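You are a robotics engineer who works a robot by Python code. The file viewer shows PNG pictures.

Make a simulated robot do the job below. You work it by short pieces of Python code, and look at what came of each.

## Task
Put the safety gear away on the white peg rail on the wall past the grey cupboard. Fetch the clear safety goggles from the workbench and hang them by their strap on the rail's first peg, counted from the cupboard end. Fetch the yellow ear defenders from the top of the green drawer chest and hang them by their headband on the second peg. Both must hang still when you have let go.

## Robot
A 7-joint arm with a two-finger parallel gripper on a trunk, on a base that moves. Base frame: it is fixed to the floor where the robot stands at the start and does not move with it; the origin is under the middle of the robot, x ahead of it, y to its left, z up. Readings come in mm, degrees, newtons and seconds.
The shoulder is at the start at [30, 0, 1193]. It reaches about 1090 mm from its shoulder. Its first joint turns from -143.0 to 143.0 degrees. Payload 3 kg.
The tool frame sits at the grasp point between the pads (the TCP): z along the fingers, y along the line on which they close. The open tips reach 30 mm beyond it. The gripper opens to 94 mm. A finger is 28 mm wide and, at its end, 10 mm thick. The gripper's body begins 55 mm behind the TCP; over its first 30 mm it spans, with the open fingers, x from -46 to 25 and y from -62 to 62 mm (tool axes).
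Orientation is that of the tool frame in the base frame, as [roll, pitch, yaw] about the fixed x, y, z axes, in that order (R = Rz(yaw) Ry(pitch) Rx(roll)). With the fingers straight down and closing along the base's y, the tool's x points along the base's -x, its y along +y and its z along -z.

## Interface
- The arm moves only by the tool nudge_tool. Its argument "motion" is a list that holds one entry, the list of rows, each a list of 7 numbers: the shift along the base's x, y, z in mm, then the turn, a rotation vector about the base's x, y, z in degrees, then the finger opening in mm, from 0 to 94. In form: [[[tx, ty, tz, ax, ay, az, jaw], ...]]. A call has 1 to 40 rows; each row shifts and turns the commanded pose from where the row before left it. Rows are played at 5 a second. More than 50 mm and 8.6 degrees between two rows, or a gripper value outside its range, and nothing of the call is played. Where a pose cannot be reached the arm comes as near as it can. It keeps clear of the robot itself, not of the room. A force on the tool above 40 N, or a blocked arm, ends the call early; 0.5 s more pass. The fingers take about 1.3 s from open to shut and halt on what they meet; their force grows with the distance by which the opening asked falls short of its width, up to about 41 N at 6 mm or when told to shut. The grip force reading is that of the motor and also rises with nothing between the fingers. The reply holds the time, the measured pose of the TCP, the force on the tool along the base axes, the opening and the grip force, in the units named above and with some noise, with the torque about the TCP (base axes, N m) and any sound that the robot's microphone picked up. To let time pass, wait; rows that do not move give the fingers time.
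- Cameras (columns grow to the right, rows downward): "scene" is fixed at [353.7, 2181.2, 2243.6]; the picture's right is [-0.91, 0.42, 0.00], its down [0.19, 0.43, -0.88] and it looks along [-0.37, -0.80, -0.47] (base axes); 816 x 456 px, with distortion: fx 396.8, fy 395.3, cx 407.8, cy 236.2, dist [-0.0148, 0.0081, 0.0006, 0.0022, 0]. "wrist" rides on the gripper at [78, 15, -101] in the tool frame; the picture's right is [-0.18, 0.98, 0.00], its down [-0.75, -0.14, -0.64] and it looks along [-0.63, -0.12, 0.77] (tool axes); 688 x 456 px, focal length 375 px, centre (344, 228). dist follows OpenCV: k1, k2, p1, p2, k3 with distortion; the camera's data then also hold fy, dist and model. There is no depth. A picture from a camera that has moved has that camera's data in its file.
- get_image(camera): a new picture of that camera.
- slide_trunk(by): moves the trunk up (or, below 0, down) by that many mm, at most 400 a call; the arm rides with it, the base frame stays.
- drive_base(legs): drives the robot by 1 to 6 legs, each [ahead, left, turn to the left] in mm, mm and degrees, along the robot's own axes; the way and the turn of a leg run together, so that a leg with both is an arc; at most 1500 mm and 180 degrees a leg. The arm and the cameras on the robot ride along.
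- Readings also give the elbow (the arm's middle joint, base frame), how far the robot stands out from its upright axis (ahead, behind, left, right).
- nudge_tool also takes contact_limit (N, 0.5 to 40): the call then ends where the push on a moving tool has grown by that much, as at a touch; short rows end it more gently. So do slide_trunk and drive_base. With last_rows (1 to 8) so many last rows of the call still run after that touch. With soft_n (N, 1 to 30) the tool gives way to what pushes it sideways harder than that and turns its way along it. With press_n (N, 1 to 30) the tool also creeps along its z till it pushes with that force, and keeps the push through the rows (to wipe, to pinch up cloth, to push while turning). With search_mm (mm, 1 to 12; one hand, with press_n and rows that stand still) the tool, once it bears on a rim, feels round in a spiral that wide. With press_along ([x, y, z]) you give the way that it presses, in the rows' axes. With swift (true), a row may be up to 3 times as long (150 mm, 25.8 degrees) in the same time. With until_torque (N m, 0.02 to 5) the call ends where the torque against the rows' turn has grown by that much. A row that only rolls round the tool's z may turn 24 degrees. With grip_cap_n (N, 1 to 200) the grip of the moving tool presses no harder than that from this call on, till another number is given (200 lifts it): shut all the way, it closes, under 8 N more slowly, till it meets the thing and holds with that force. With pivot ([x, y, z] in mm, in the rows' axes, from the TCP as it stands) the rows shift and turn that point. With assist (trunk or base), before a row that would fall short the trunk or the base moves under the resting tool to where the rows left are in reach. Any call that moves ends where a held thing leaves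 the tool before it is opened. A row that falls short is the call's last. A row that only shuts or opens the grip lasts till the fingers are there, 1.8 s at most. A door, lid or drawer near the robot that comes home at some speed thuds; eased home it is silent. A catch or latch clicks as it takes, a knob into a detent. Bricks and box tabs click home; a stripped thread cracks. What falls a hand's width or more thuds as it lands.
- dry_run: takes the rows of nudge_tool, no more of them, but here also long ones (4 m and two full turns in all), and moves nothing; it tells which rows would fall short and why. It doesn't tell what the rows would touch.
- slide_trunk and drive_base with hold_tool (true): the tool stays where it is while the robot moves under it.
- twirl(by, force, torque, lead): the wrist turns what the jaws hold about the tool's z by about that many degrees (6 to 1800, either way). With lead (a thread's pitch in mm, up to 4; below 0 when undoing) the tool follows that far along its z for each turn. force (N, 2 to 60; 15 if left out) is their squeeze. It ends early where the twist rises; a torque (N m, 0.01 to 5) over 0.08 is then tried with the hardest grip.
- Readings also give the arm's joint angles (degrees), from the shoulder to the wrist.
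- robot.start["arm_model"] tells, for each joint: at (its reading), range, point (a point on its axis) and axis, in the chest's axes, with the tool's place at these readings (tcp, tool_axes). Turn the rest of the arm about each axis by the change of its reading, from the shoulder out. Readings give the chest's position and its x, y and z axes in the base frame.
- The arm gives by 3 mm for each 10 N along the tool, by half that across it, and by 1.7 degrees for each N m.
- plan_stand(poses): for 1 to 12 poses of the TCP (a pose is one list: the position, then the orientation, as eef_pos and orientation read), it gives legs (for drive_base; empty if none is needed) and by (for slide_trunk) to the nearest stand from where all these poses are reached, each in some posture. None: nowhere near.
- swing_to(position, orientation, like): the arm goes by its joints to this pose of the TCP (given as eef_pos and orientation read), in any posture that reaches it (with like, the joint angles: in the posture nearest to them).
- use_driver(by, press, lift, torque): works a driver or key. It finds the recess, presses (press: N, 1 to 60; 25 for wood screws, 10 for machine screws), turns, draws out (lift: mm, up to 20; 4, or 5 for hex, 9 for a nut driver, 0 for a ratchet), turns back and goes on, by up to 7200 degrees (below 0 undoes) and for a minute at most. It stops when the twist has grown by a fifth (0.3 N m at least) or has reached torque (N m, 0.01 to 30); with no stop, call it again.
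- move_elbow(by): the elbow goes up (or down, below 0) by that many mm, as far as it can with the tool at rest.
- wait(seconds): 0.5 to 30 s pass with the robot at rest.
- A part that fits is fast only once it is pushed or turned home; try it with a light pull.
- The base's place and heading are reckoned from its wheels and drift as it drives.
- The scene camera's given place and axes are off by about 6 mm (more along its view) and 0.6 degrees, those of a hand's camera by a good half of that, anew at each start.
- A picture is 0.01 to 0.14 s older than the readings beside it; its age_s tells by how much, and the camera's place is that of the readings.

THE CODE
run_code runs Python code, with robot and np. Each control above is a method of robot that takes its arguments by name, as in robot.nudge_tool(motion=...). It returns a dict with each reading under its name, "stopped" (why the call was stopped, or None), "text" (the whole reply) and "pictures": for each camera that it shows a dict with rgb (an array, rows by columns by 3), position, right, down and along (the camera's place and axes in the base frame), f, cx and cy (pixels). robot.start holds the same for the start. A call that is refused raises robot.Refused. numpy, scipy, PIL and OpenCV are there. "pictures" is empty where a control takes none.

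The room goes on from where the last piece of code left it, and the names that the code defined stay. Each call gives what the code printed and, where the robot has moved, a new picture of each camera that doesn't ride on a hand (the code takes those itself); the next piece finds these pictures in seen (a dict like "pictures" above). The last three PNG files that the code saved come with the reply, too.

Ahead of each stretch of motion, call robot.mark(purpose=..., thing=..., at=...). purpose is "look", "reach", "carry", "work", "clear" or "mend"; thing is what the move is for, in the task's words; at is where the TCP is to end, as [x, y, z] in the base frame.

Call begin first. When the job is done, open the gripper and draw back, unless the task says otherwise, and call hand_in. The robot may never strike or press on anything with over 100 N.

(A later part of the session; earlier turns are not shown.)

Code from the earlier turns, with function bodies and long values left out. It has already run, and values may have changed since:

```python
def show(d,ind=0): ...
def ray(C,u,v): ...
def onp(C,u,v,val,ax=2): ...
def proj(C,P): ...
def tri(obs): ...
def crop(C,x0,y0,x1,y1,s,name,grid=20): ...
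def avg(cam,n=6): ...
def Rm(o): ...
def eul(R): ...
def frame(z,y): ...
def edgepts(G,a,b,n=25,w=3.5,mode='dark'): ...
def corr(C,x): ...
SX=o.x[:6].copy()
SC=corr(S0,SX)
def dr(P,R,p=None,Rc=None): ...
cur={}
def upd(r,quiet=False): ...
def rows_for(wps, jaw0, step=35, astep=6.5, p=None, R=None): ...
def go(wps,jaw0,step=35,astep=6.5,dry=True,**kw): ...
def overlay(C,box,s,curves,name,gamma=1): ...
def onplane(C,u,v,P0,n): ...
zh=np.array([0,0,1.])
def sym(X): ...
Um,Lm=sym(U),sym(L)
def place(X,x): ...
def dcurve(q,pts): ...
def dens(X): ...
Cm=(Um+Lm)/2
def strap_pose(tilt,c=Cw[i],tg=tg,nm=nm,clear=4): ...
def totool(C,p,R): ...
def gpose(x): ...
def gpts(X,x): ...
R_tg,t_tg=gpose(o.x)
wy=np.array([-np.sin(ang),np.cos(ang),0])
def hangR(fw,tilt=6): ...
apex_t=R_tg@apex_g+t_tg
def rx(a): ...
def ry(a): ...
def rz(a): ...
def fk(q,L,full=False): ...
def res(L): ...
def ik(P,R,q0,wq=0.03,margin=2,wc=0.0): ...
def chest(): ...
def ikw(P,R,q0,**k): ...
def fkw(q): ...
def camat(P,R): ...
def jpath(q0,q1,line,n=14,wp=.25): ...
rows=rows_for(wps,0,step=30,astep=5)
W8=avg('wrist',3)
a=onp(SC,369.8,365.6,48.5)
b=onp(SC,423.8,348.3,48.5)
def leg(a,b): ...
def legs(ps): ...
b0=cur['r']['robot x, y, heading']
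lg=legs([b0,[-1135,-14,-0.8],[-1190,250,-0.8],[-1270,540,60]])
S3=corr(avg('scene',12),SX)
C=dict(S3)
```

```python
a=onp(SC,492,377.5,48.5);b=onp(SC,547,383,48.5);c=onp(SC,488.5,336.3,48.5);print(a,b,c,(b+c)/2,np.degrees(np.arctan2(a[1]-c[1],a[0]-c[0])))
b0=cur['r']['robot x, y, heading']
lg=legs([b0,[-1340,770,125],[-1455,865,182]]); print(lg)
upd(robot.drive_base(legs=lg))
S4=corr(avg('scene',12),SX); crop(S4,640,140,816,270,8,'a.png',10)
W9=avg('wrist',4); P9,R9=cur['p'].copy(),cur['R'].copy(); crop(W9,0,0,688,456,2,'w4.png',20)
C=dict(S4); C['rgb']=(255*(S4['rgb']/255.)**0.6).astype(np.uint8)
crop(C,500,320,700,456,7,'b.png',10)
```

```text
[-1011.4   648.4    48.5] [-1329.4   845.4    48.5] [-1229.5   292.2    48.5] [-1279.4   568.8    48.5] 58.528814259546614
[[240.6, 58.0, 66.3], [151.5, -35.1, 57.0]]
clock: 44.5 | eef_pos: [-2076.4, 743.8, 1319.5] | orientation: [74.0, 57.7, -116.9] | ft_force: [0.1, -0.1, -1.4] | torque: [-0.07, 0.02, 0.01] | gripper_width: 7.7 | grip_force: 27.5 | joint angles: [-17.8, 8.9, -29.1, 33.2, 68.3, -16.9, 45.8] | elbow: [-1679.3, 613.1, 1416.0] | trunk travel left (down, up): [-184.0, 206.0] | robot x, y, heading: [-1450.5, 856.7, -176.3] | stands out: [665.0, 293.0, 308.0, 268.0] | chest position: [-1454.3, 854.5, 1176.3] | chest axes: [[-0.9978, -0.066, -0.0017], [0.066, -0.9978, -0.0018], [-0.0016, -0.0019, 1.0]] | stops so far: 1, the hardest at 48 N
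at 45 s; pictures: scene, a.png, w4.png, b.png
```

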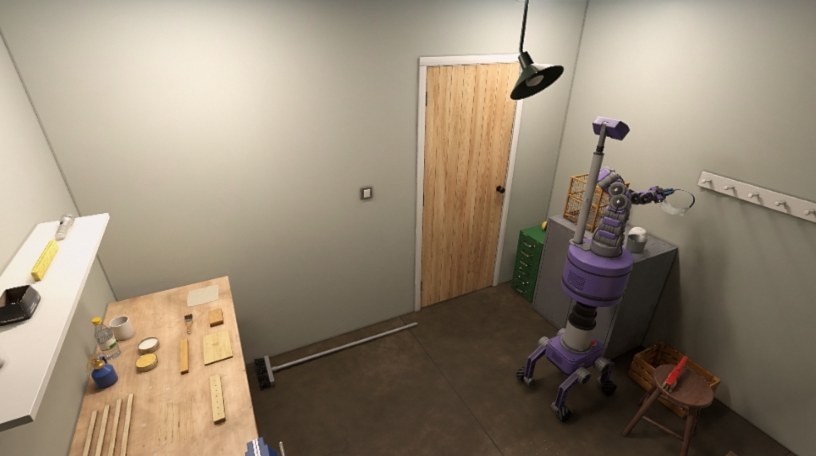

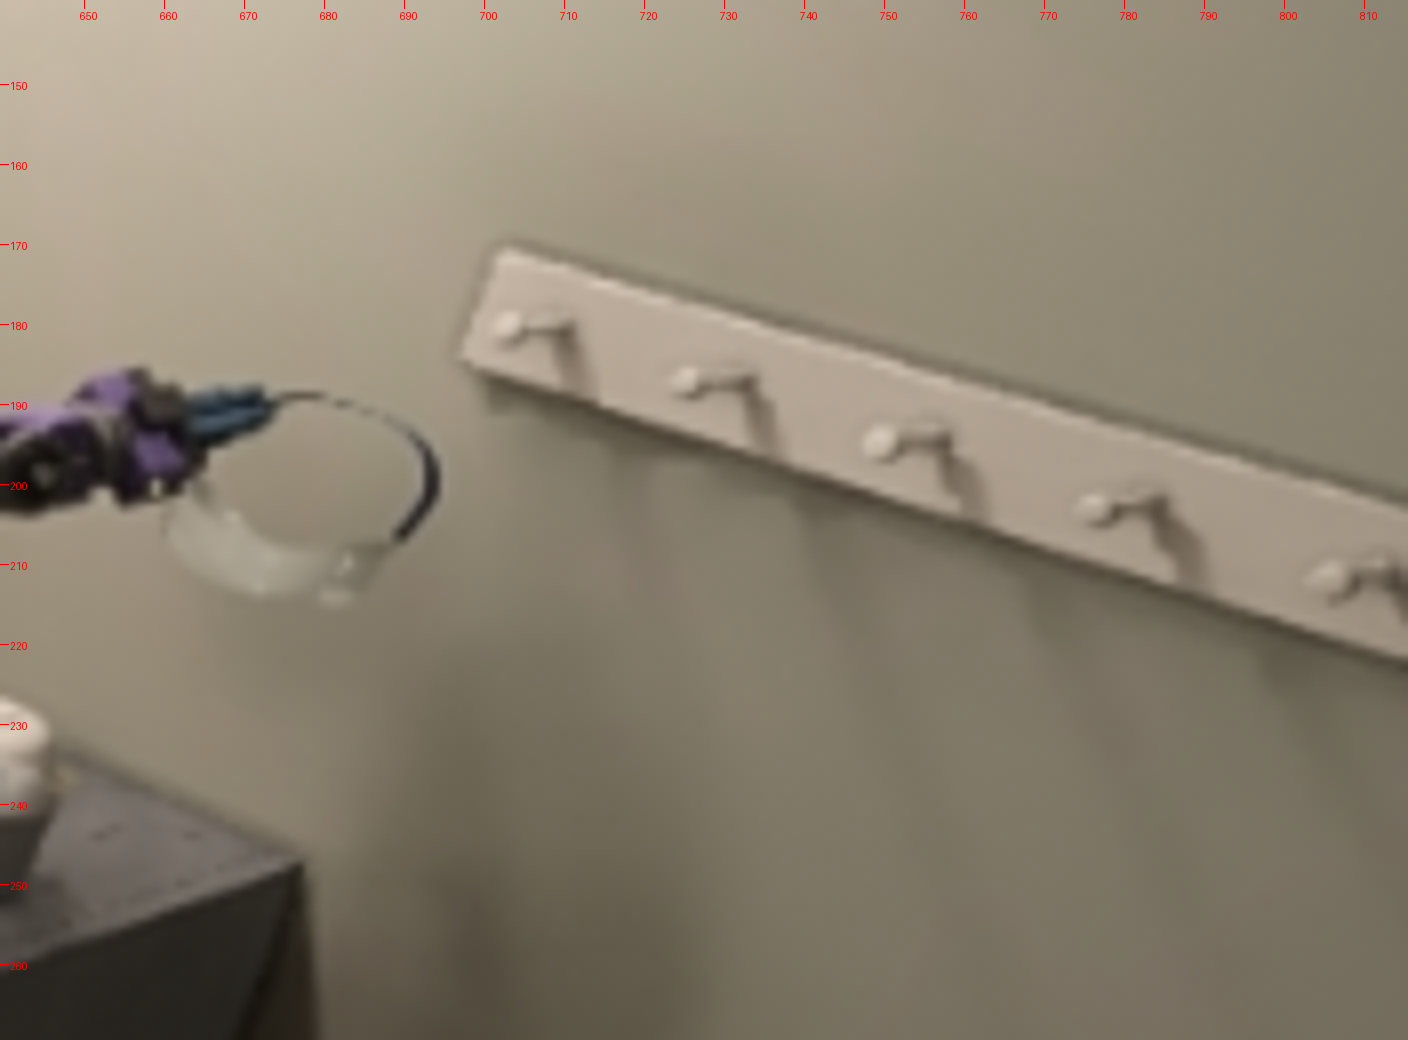

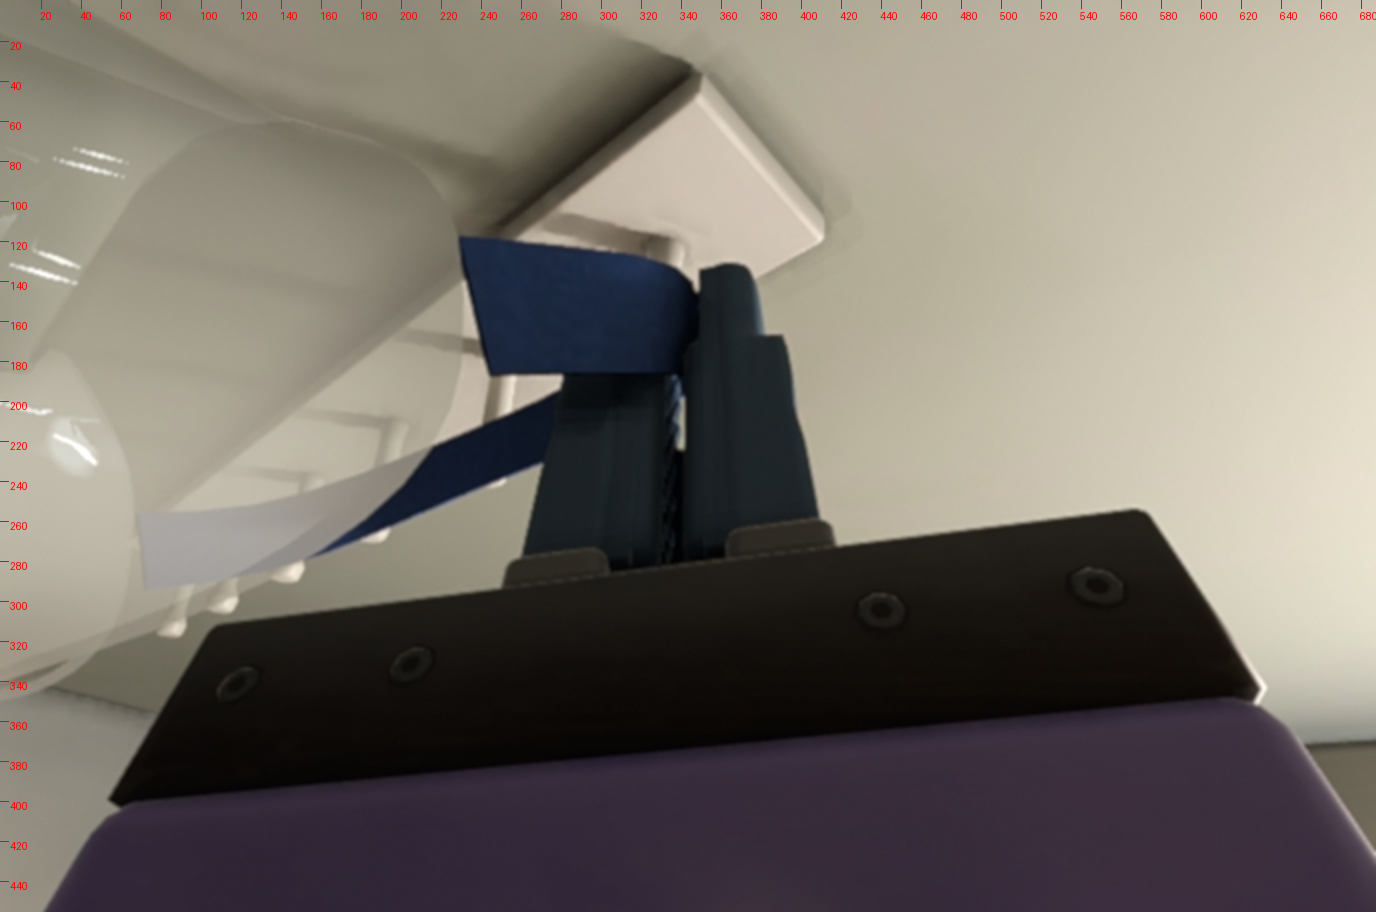

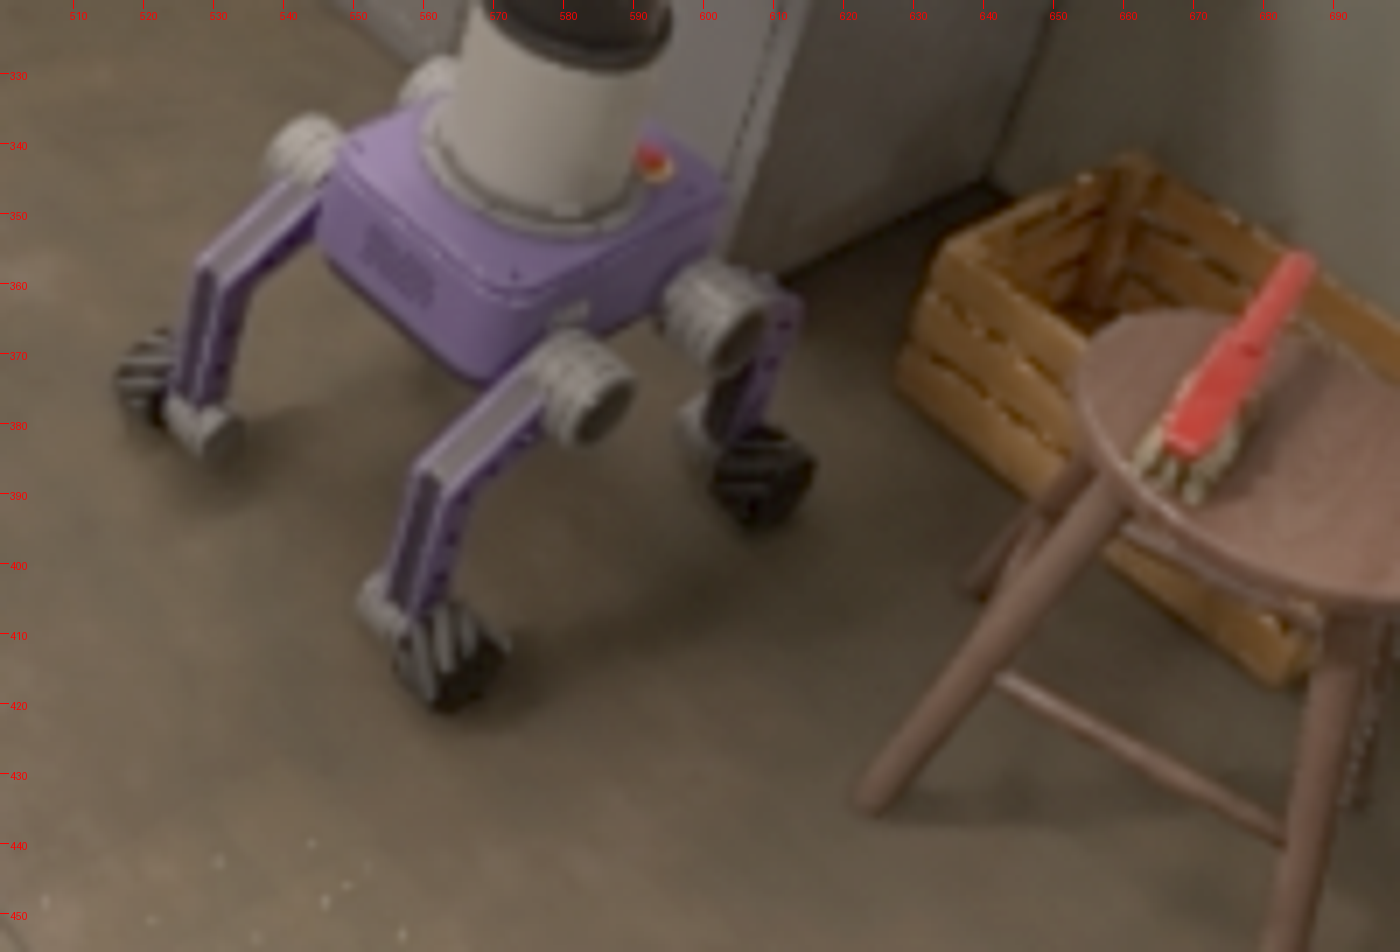

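```python
def wc(W,R): 
    D=dict(W); D['position']=np.array(W['position'])+R@[0,-2,0]; return D
W9c=wc(W9,R9)
crop(W9,60,20,440,330,4,'b.png',10)
g=lambda X,P,R:(X@R_tg.T+t_tg)@R.T+P
overlay(S4,(640,140,816,270),8,[(g(Um,P9,R9),'lime'),(g(Lm,P9,R9),'red'),(np.array([P9+R9@q for q in [(-14,14,-40),(-14,14,30),(14,14,30),(14,-14,30),(-14,-14,30),(-14,-14,-40)]]),'yellow')],'a.png')
for n,s,w in [('BL',(696.5,184),(349.5,45)),('TL',(702,170.5),(411,118)),('p1',(710,181),(333,123)),('p2',(733,187.5),(247,175)),('p3',(757,194.5),(195,212)),('p4',(784,202.5),(156,238)),('k3',(749.3,194.8),(187,263)),('k4',(776,203),(143,283)),('k5',(805.5,211.7),(111,299))]:
    print(n,tri([(SC,*s),(W9c,*w)]))
a=onp(SC,609,389.5,48.5);b=onp(SC,565,414.5,48.5);print(a,b,np.degrees(np.arctan2(a[1]-b[1],a[0]-b[0])),(a+b)/2+197*np.array([np.sin(np.radians(3.7)),-1,0]))
```

```text
BL (array([-2293. ,   798.7,  1353.6]), [4.490933606261953, 4.490933606262031])
TL (array([-2292.5,   800.1,  1443.9]), [5.078781661573778, 5.078781661574028])
p1 (array([-2292.5,   864.5,  1400. ]), [7.953758808463634, 7.953758808463688])
p2 (array([-2295.4,   997.1,  1399.5]), [2.64445237709211, 2.6444523770917687])
p3 (array([-2297. ,  1121.3,  1401.8]), [2.6211098779407274, 2.6211098779410706])
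p4 (array([-2302.2,  1247.4,  1403. ]), [3.297455469884175, 3.297455469883524])
k3 (array([-2220.7,  1118.7,  1413.2]), [3.979184083247698, 3.9791840832477305])
k4 (array([-2225.6,  1244.6,  1411.6]), [2.475655972348605, 2.4756559723485765])
k5 (array([-2230. ,  1369.8,  1412.1]), [1.5336441917221288, 1.5336441917221924])
[-1675.2  1063.     48.5] [-1258.9  1088.5    48.5] -176.4915339680366 [-1454.3   878.7    48.5]
at 45 s; pictures: b.png, a.png
```

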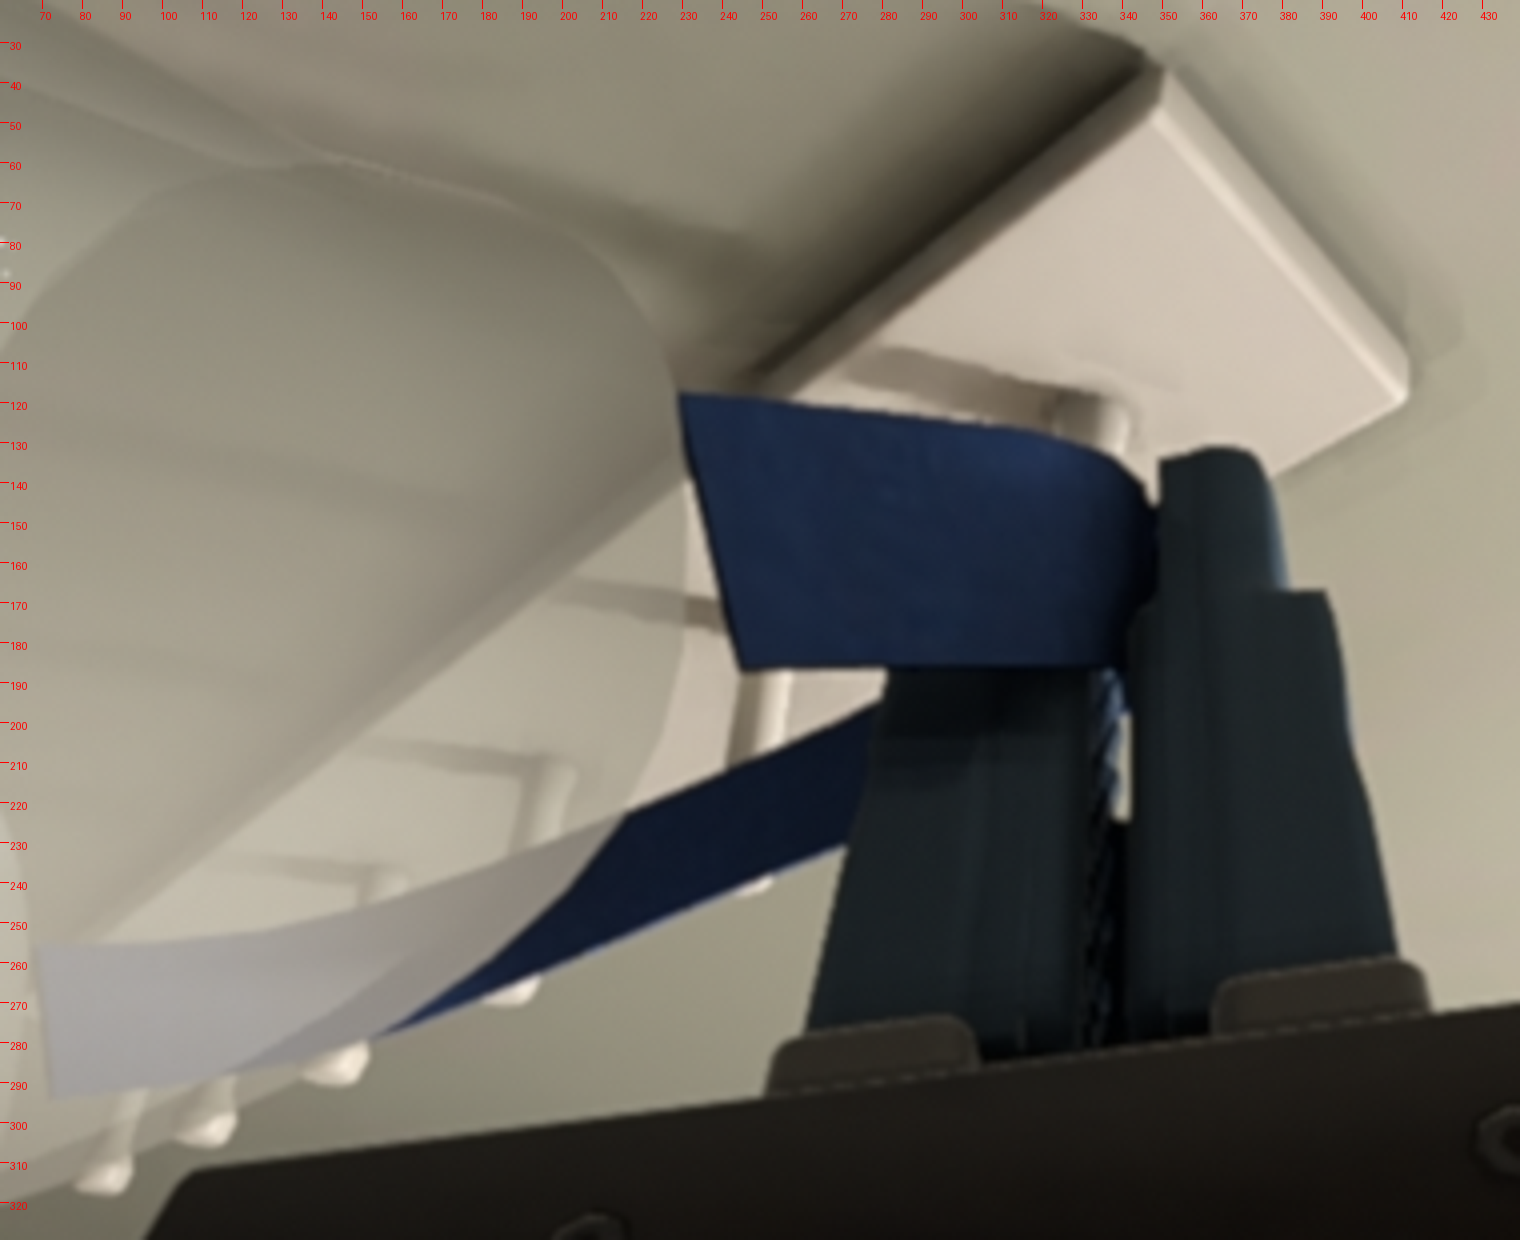

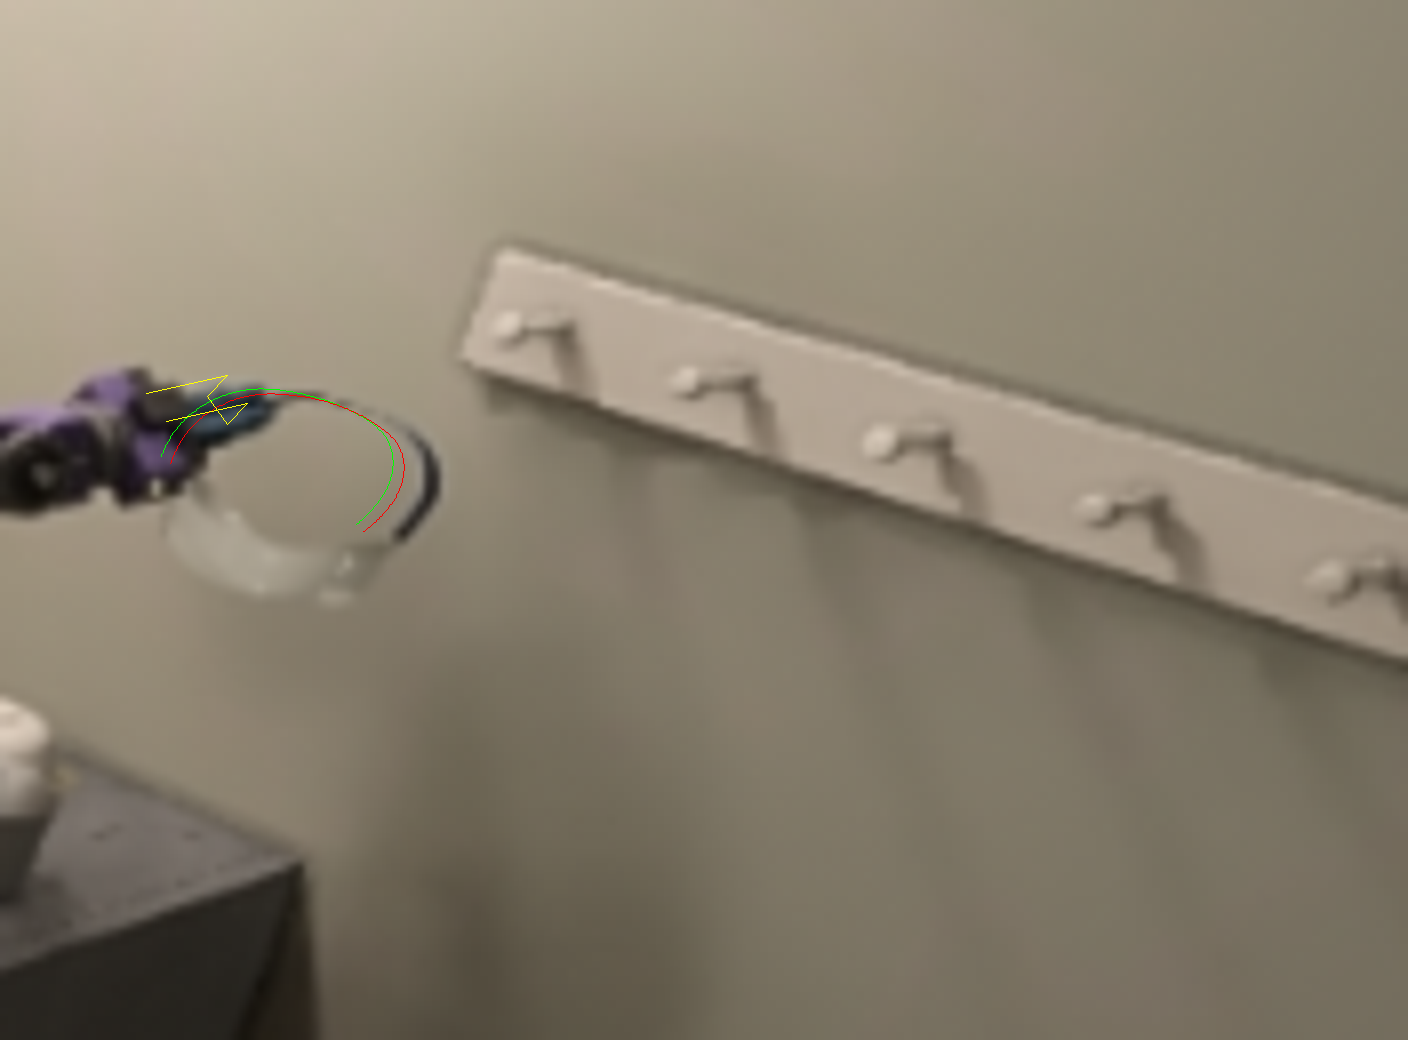

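```python
def shifted(C,d): D=dict(C); D['position']=np.array(C['position'])-np.array(d); return D
off=np.array([-4,25,0.]); SO=shifted(SC,off)
print(proj(SO,g(Cm[-1:],P9,R9)),'seen 689.2,206.7')
T={}
for n,s,w in [('BL',(696.5,184),(348.5,47)),('TL',(702,170.5),(411,119)),('p1',(710,181),(333,124)),('p3',(757,194.5),(196,213)),('p4',(784,202.5),(156,240)),('k2',(725.3,187.2),(247,234)),('k3',(749.3,194.8),(187,262)),('k4',(776,203),(143,283)),('k5',(805.5,211.7),(111,299))]:
    T[n],e=tri([(SO,*s),(W9c,*w)]); print(n,T[n],round(e[0],1))
overlay(shifted(S4,off),(640,140,816,270),8,[(g(Um,P9,R9),'lime'),(g(Lm,P9,R9),'red'),(np.array([P9+R9@q for q in [(-14,14,-40),(-14,14,30),(14,14,30),(14,-14,30),(-14,-14,30),(-14,-14,-40)]]),'yellow')],'a.png')
print('wall side of board',onplane(W9c,351,36,T['BL'],wy))
```

```text
[[689. 207.]] seen 689.2,206.7
BL [-2272.6   787.2  1353. ] 3.4
TL [-2277.1   788.4  1441.5] 4.1
p1 [-2276.    850.5  1398.1] 0.4
p3 [-2284.5  1101.2  1400.7] 1.5
p4 [-2289.4  1226.6  1402.2] 0.4
k2 [-2207.5   974.1  1411.4] 1.0
k3 [-2212.7  1097.1  1409.8] 1.0
k4 [-2217.8  1222.   1409. ] 1.4
k5 [-2223.2  1346.4  1409.7] 1.7
wall side of board [-2284.1   786.8  1349.2]
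at 45 s; pictures: a.png
```

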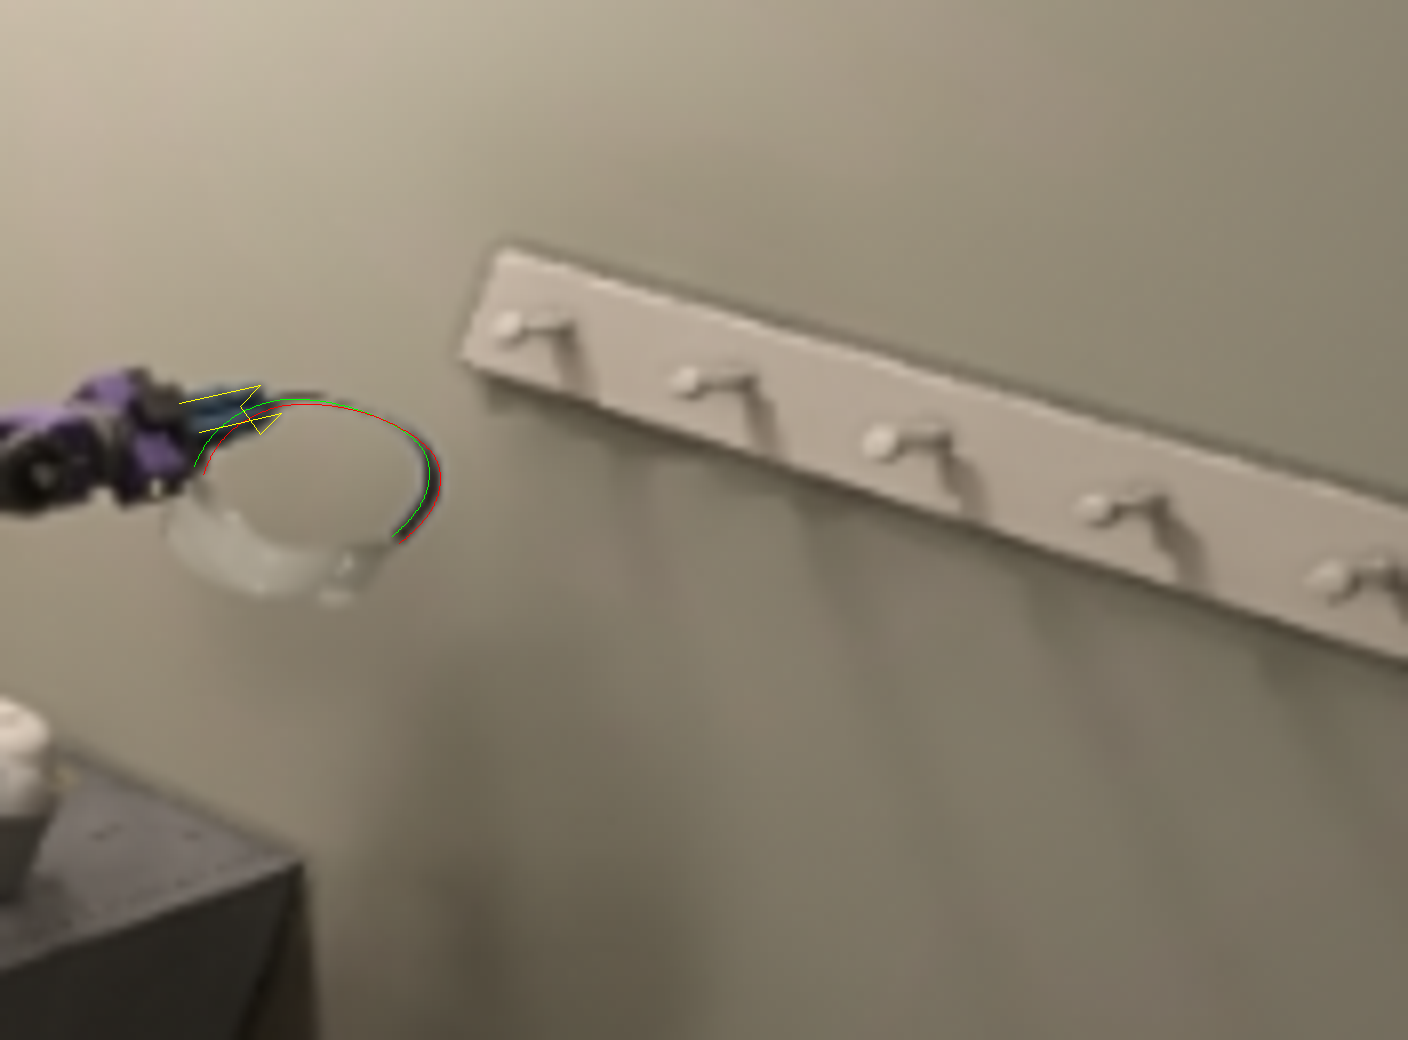

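```python
ang=np.radians(2.2); wn=np.array([np.cos(ang),np.sin(ang),0]); wy=np.array([-np.sin(ang),np.cos(ang),0])
peg1=np.array([-2276,848.5,1399.])
RH=hangR(-wn)
def tcp_for(apex,R=RH): return np.array(apex)-R@apex_t
Ppre=tcp_for(peg1+122*wn+[0,0,46])
robot.mark(purpose='carry',thing='clear safety goggles onto the first peg',at=tcp_for(peg1+24*wn+[0,0,12]).round().tolist())
print(Ppre)
rows=rows_for([(Ppre,RH,0),(tcp_for(peg1+24*wn+[0,0,44]),RH,0),(tcp_for(peg1+24*wn+[0,0,5]),RH,0)],0); print(robot.dry_run(motion=[rows])['text'])
go([(Ppre,RH,0)],0,step=22,astep=4.5)
W10=wc(avg('wrist',4),cur['R']); P10,R10=cur['p'].copy(),cur['R'].copy()
pegs=[(np.array([peg1+125*k*wy,peg1+125*k*wy+73*wn+[0,0,12]]),'cyan') for k in range(4)]
overlay(W10,(0,0,688,456),2,pegs+[(np.array([T['BL'],T['TL']]),'yellow')],'w4.png')
S5=shifted(corr(avg('scene',12),SX),off); overlay(S5,(650,140,780,240),10,pegs+[(g(Um,P10,R10),'lime'),(g(Lm,P10,R10),'red')],'a.png')
```

```text
[-2126.4   780.2  1405.6]
every row is in reach
clock: 46.7 | eef_pos: [-2128.6, 781.3, 1406.3] | orientation: [43.1, 37.8, -141.7] | ft_force: [0.4, 0.7, -0.2] | torque: [-0.04, -0.04, -0.01] | gripper_width: 7.7 | grip_force: 27.2 | joint angles: [-3.2, 11.9, -25.2, 28.5, 67.5, -27.8, 43.3] | elbow: [-1770.8, 657.6, 1409.8] | joints allow a turn about the tool's z of: [180.0, -210.0] | trunk travel left (down, up): [-184.0, 206.0] | robot x, y, heading: [-1450.4, 856.7, -176.4] | stands out: [711.0, 293.0, 272.0, 268.0] | chest position: [-1454.3, 855.0, 1176.2] | chest axes: [[-0.9979, -0.0654, -0.0024], [0.0654, -0.9979, -0.0016], [-0.0023, -0.0017, 1.0]] | stops so far: 1, the hardest at 48 N
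at 47 s; pictures: scene, w4.png, a.png
```

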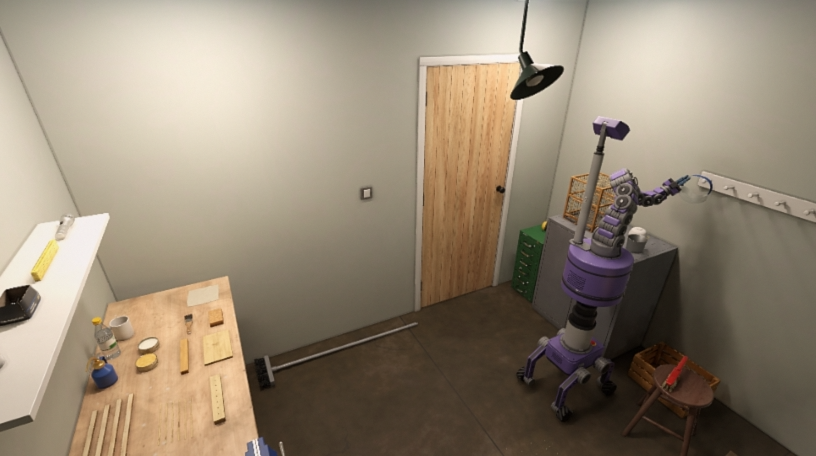

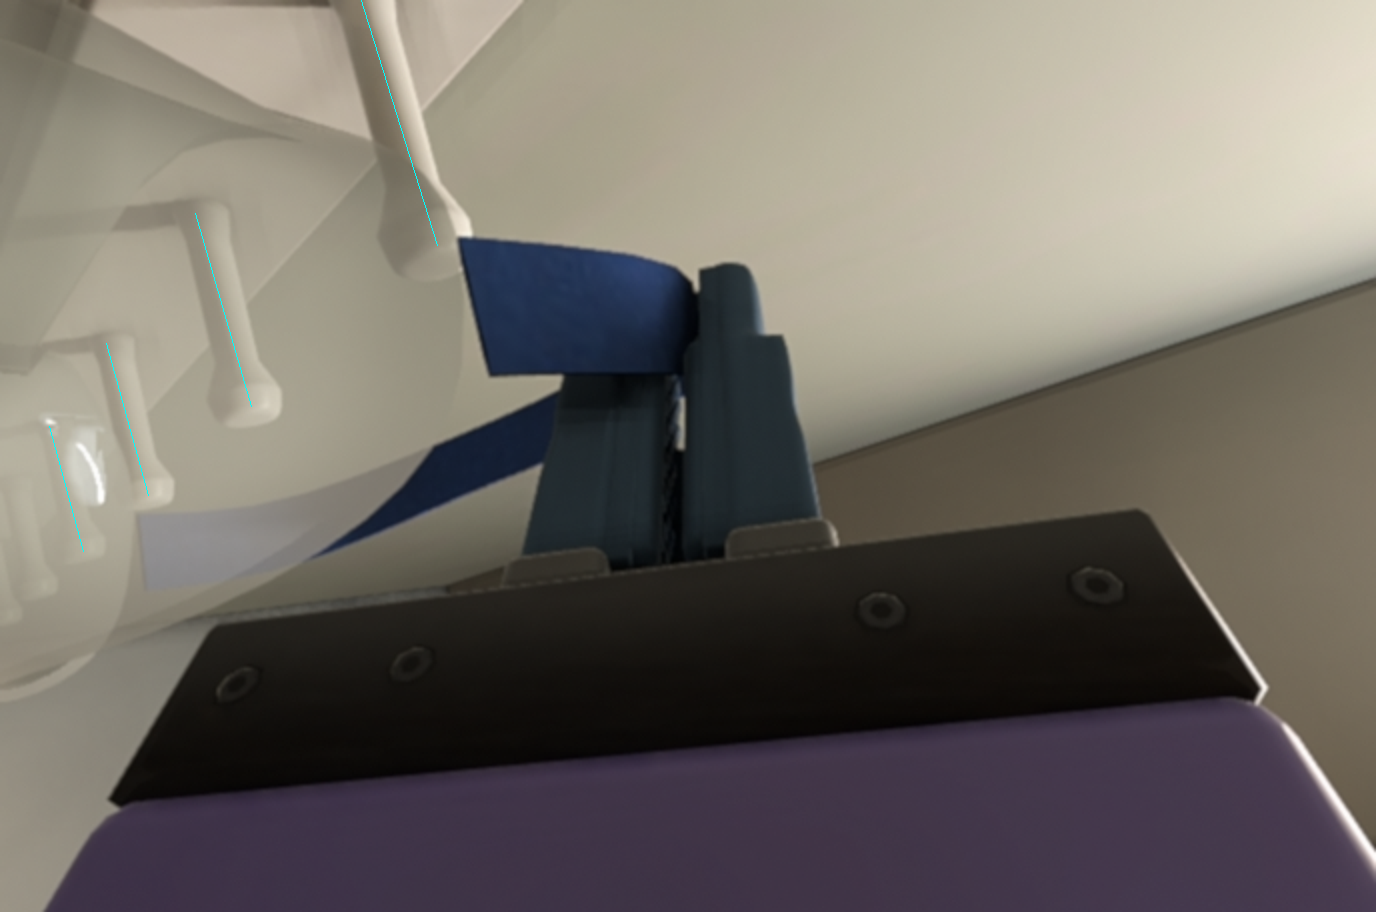

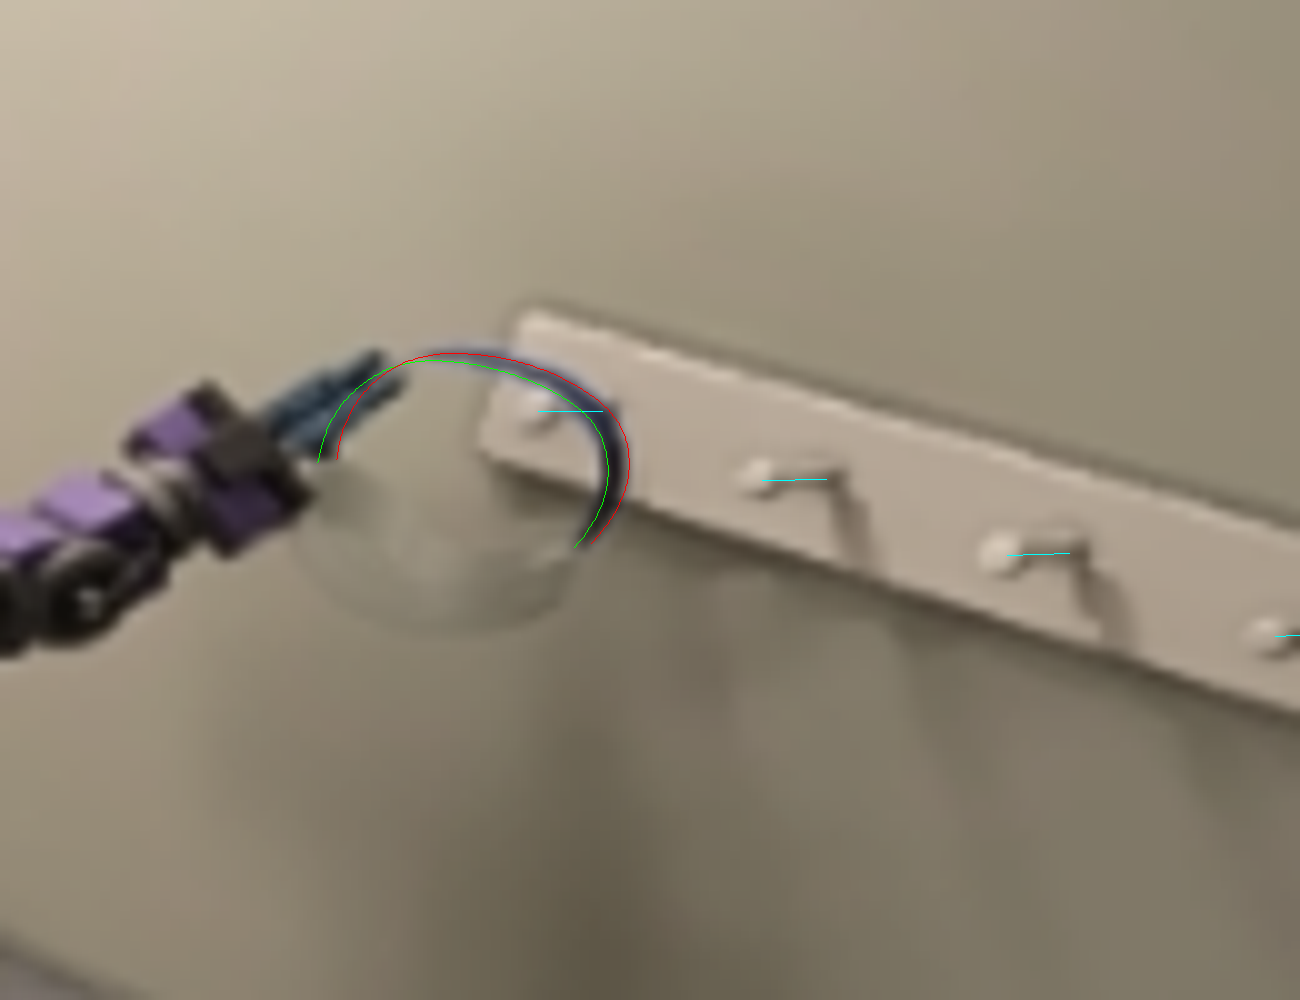

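```python
go([(tcp_for(peg1+60*wn+[0,0,44]),RH,0),(tcp_for(peg1+30*wn+[0,0,32]),RH,0)],0,step=16)
if cur['r']['stopped'] is None:
    go([(tcp_for(peg1+25*wn+[0,0,22]),RH,0),(tcp_for(peg1+25*wn+[0,0,6]),RH,0)],0,step=2.5,contact_limit=2.5)
print('apex rel',(cur['p']+cur['R']@apex_t-peg1)@np.stack([wn,wy,zh],1))
W11=wc(avg('wrist',4),cur['R'])
overlay(W11,(0,0,688,456),2,pegs,'w4.png')
S5=shifted(corr(avg('scene',12),SX),off); overlay(S5,(650,140,780,240),10,[],'a.png')
```

```text
clock: 48.6 | eef_pos: [-2216.4, 777.0, 1392.6] | orientation: [43.1, 37.8, -141.7] | ft_force: [0.1, 0.1, -0.4] | torque: [-0.06, 0.0, 0.05] | gripper_width: 7.7 | grip_force: 27.3 | joint angles: [8.3, 15.9, -23.6, 21.7, 59.1, -27.5, 29.5] | elbow: [-1844.0, 700.4, 1385.6] | joints allow a turn about the tool's z of: [140.0, -200.0] | trunk travel left (down, up): [-184.0, 206.0] | robot x, y, heading: [-1450.4, 856.7, -176.4] | stands out: [800.0, 292.0, 272.0, 268.0] | chest position: [-1456.1, 854.6, 1176.1] | chest axes: [[-0.9979, -0.0654, -0.0029], [0.0654, -0.9979, -0.0013], [-0.0028, -0.0015, 1.0]] | stops so far: 1, the hardest at 48 N
clock: 51.3 | eef_pos: [-2223.5, 776.2, 1373.7] | orientation: [43.8, 38.0, -141.2] | ft_force: [-0.2, 0.6, -0.8] | torque: [-0.05, 0.02, -0.01] | gripper_width: 7.7 | grip_force: 26.9 | joint angles: [8.5, 16.8, -23.4, 21.3, 58.6, -27.8, 28.8] | elbow: [-1851.2, 700.5, 1373.1] | joints allow a turn about the tool's z of: [150.0, -200.0] | trunk travel left (down, up): [-184.0, 206.0] | robot x, y, heading: [-1450.4, 856.7, -176.4] | stands out: [807.0, 292.0, 272.0, 268.0] | chest position: [-1456.1, 854.6, 1176.1] | chest axes: [[-0.9979, -0.0654, -0.0029], [0.0654, -0.9979, -0.0013], [-0.0028, -0.0015, 1.0]] | stops so far: 1, the hardest at 48 N |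 stopped in row 11: the force on the tool changed by as much as was asked; the commanded pose now lies on the row's line, as far along as the tool got
apex rel [24.5 -0.1 13.6]
at 51 s; pictures: scene, w4.png, a.png
```

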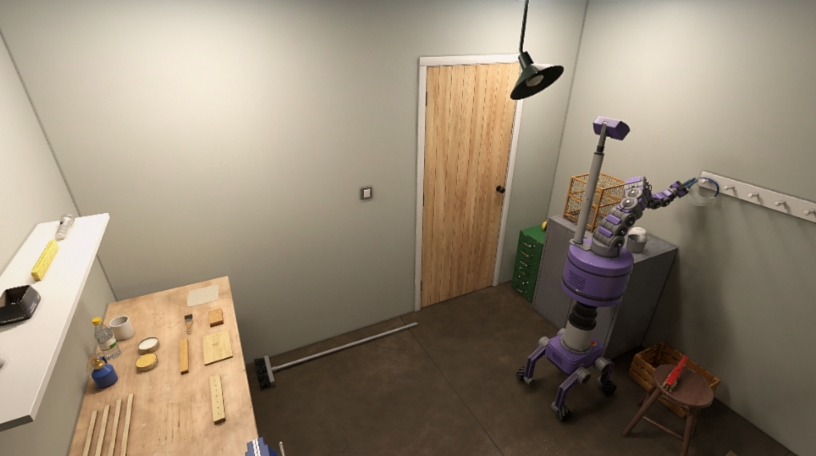

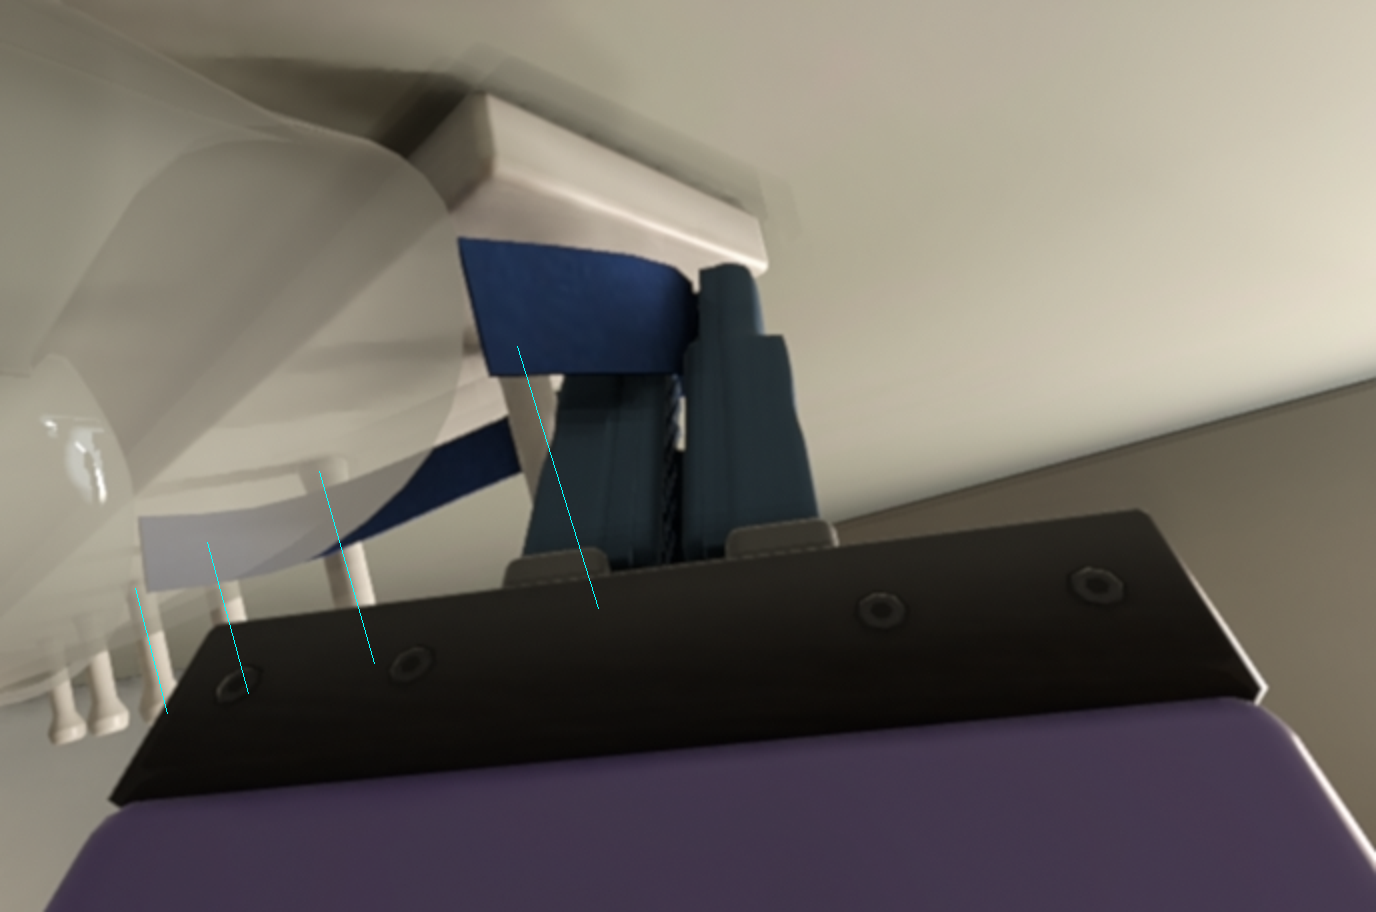

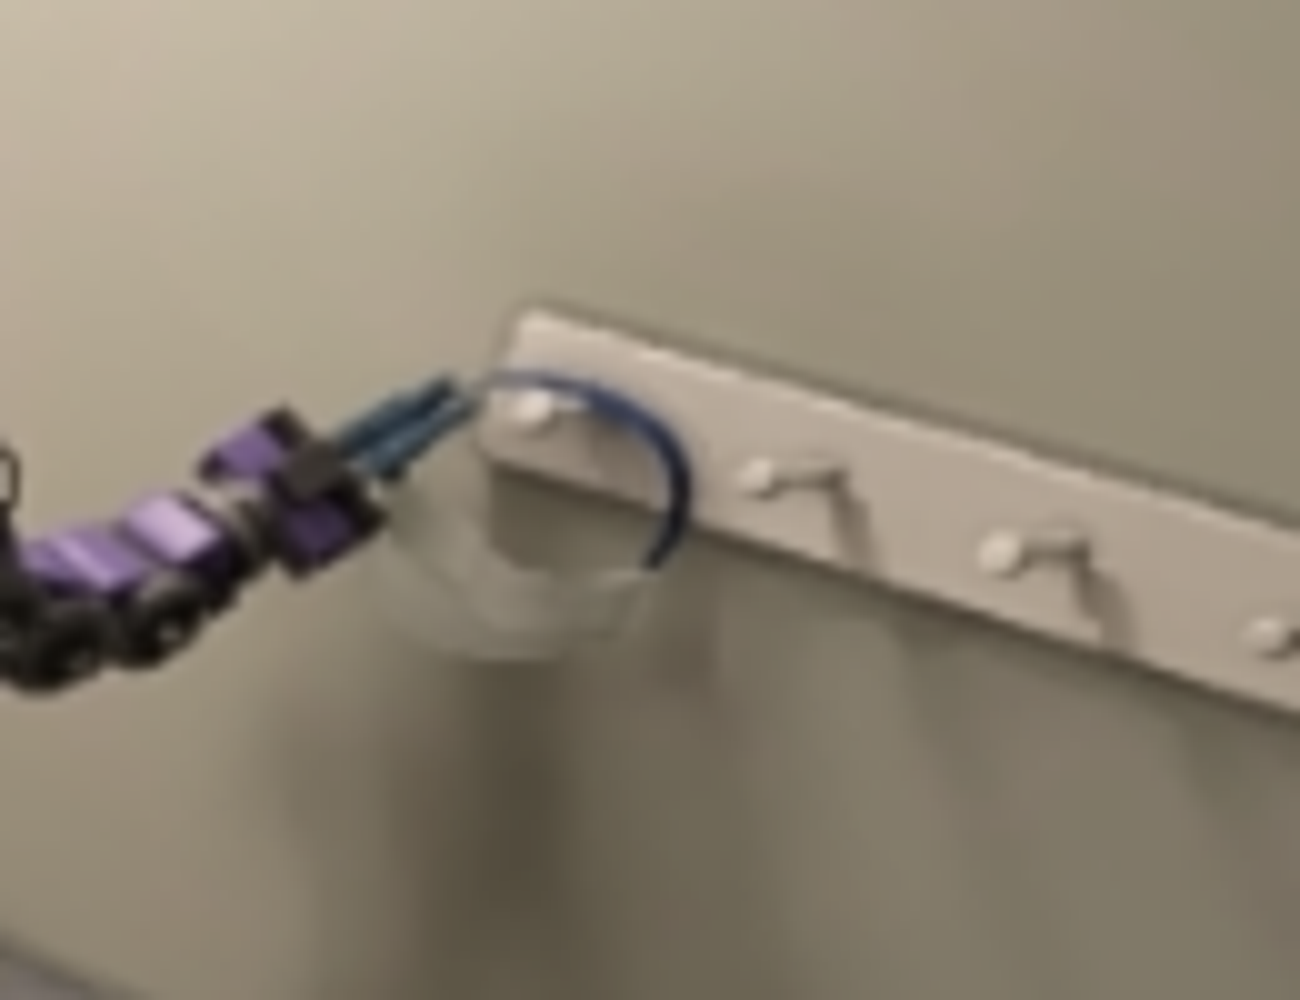

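```python
pr=cur['p'].copy(); Rr=cur['R'].copy()
back=0.75*wn-0.25*Rr[:,2]; back/=np.linalg.norm(back)
robot.mark(purpose='clear',thing='clear safety goggles',at=(pr+120*back).round().tolist())
rows=[[0,0,0,0,0,0,j] for j in (12,18,26,30,30)]+rows_for([(pr+40*back,Rr,30),(pr+120*back,Rr,34)],30,step=16)
upd(robot.nudge_tool(motion=[rows]))
W12=wc(avg('wrist',1),cur['R']); overlay(W12,(0,0,688,456),2,pegs,'w4.png')
S5=shifted(corr(avg('scene',8),SX),off); overlay(S5,(650,140,780,240),10,[],'a.png')
```

```text
clock: 54.8 | eef_pos: [-2105.9, 771.6, 1355.0] | orientation: [43.4, 38.2, -141.1] | ft_force: [-0.9, -0.1, 0.7] | torque: [0.01, -0.01, 0.01] | gripper_width: 34.3 | grip_force: 0.0 | joint angles: [-8.6, 14.2, -25.0, 30.0, 73.2, -30.3, 48.3] | elbow: [-1766.6, 638.1, 1375.1] | joints allow a turn about the tool's z of: [140.0, -220.0] | trunk travel left (down, up): [-184.0, 206.0] | robot x, y, heading: [-1450.3, 856.7, -176.3] | stands out: [691.0, 293.0, 279.0, 268.0] | chest position: [-1455.6, 853.9, 1186.6] | chest axes: [[-0.9979, -0.0654, -0.0023], [0.0654, -0.9979, -0.0017], [-0.0022, -0.0018, 1.0]] | stops so far: 1, the hardest at 48 N
at 55 s; pictures: scene, w4.png, a.png
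```

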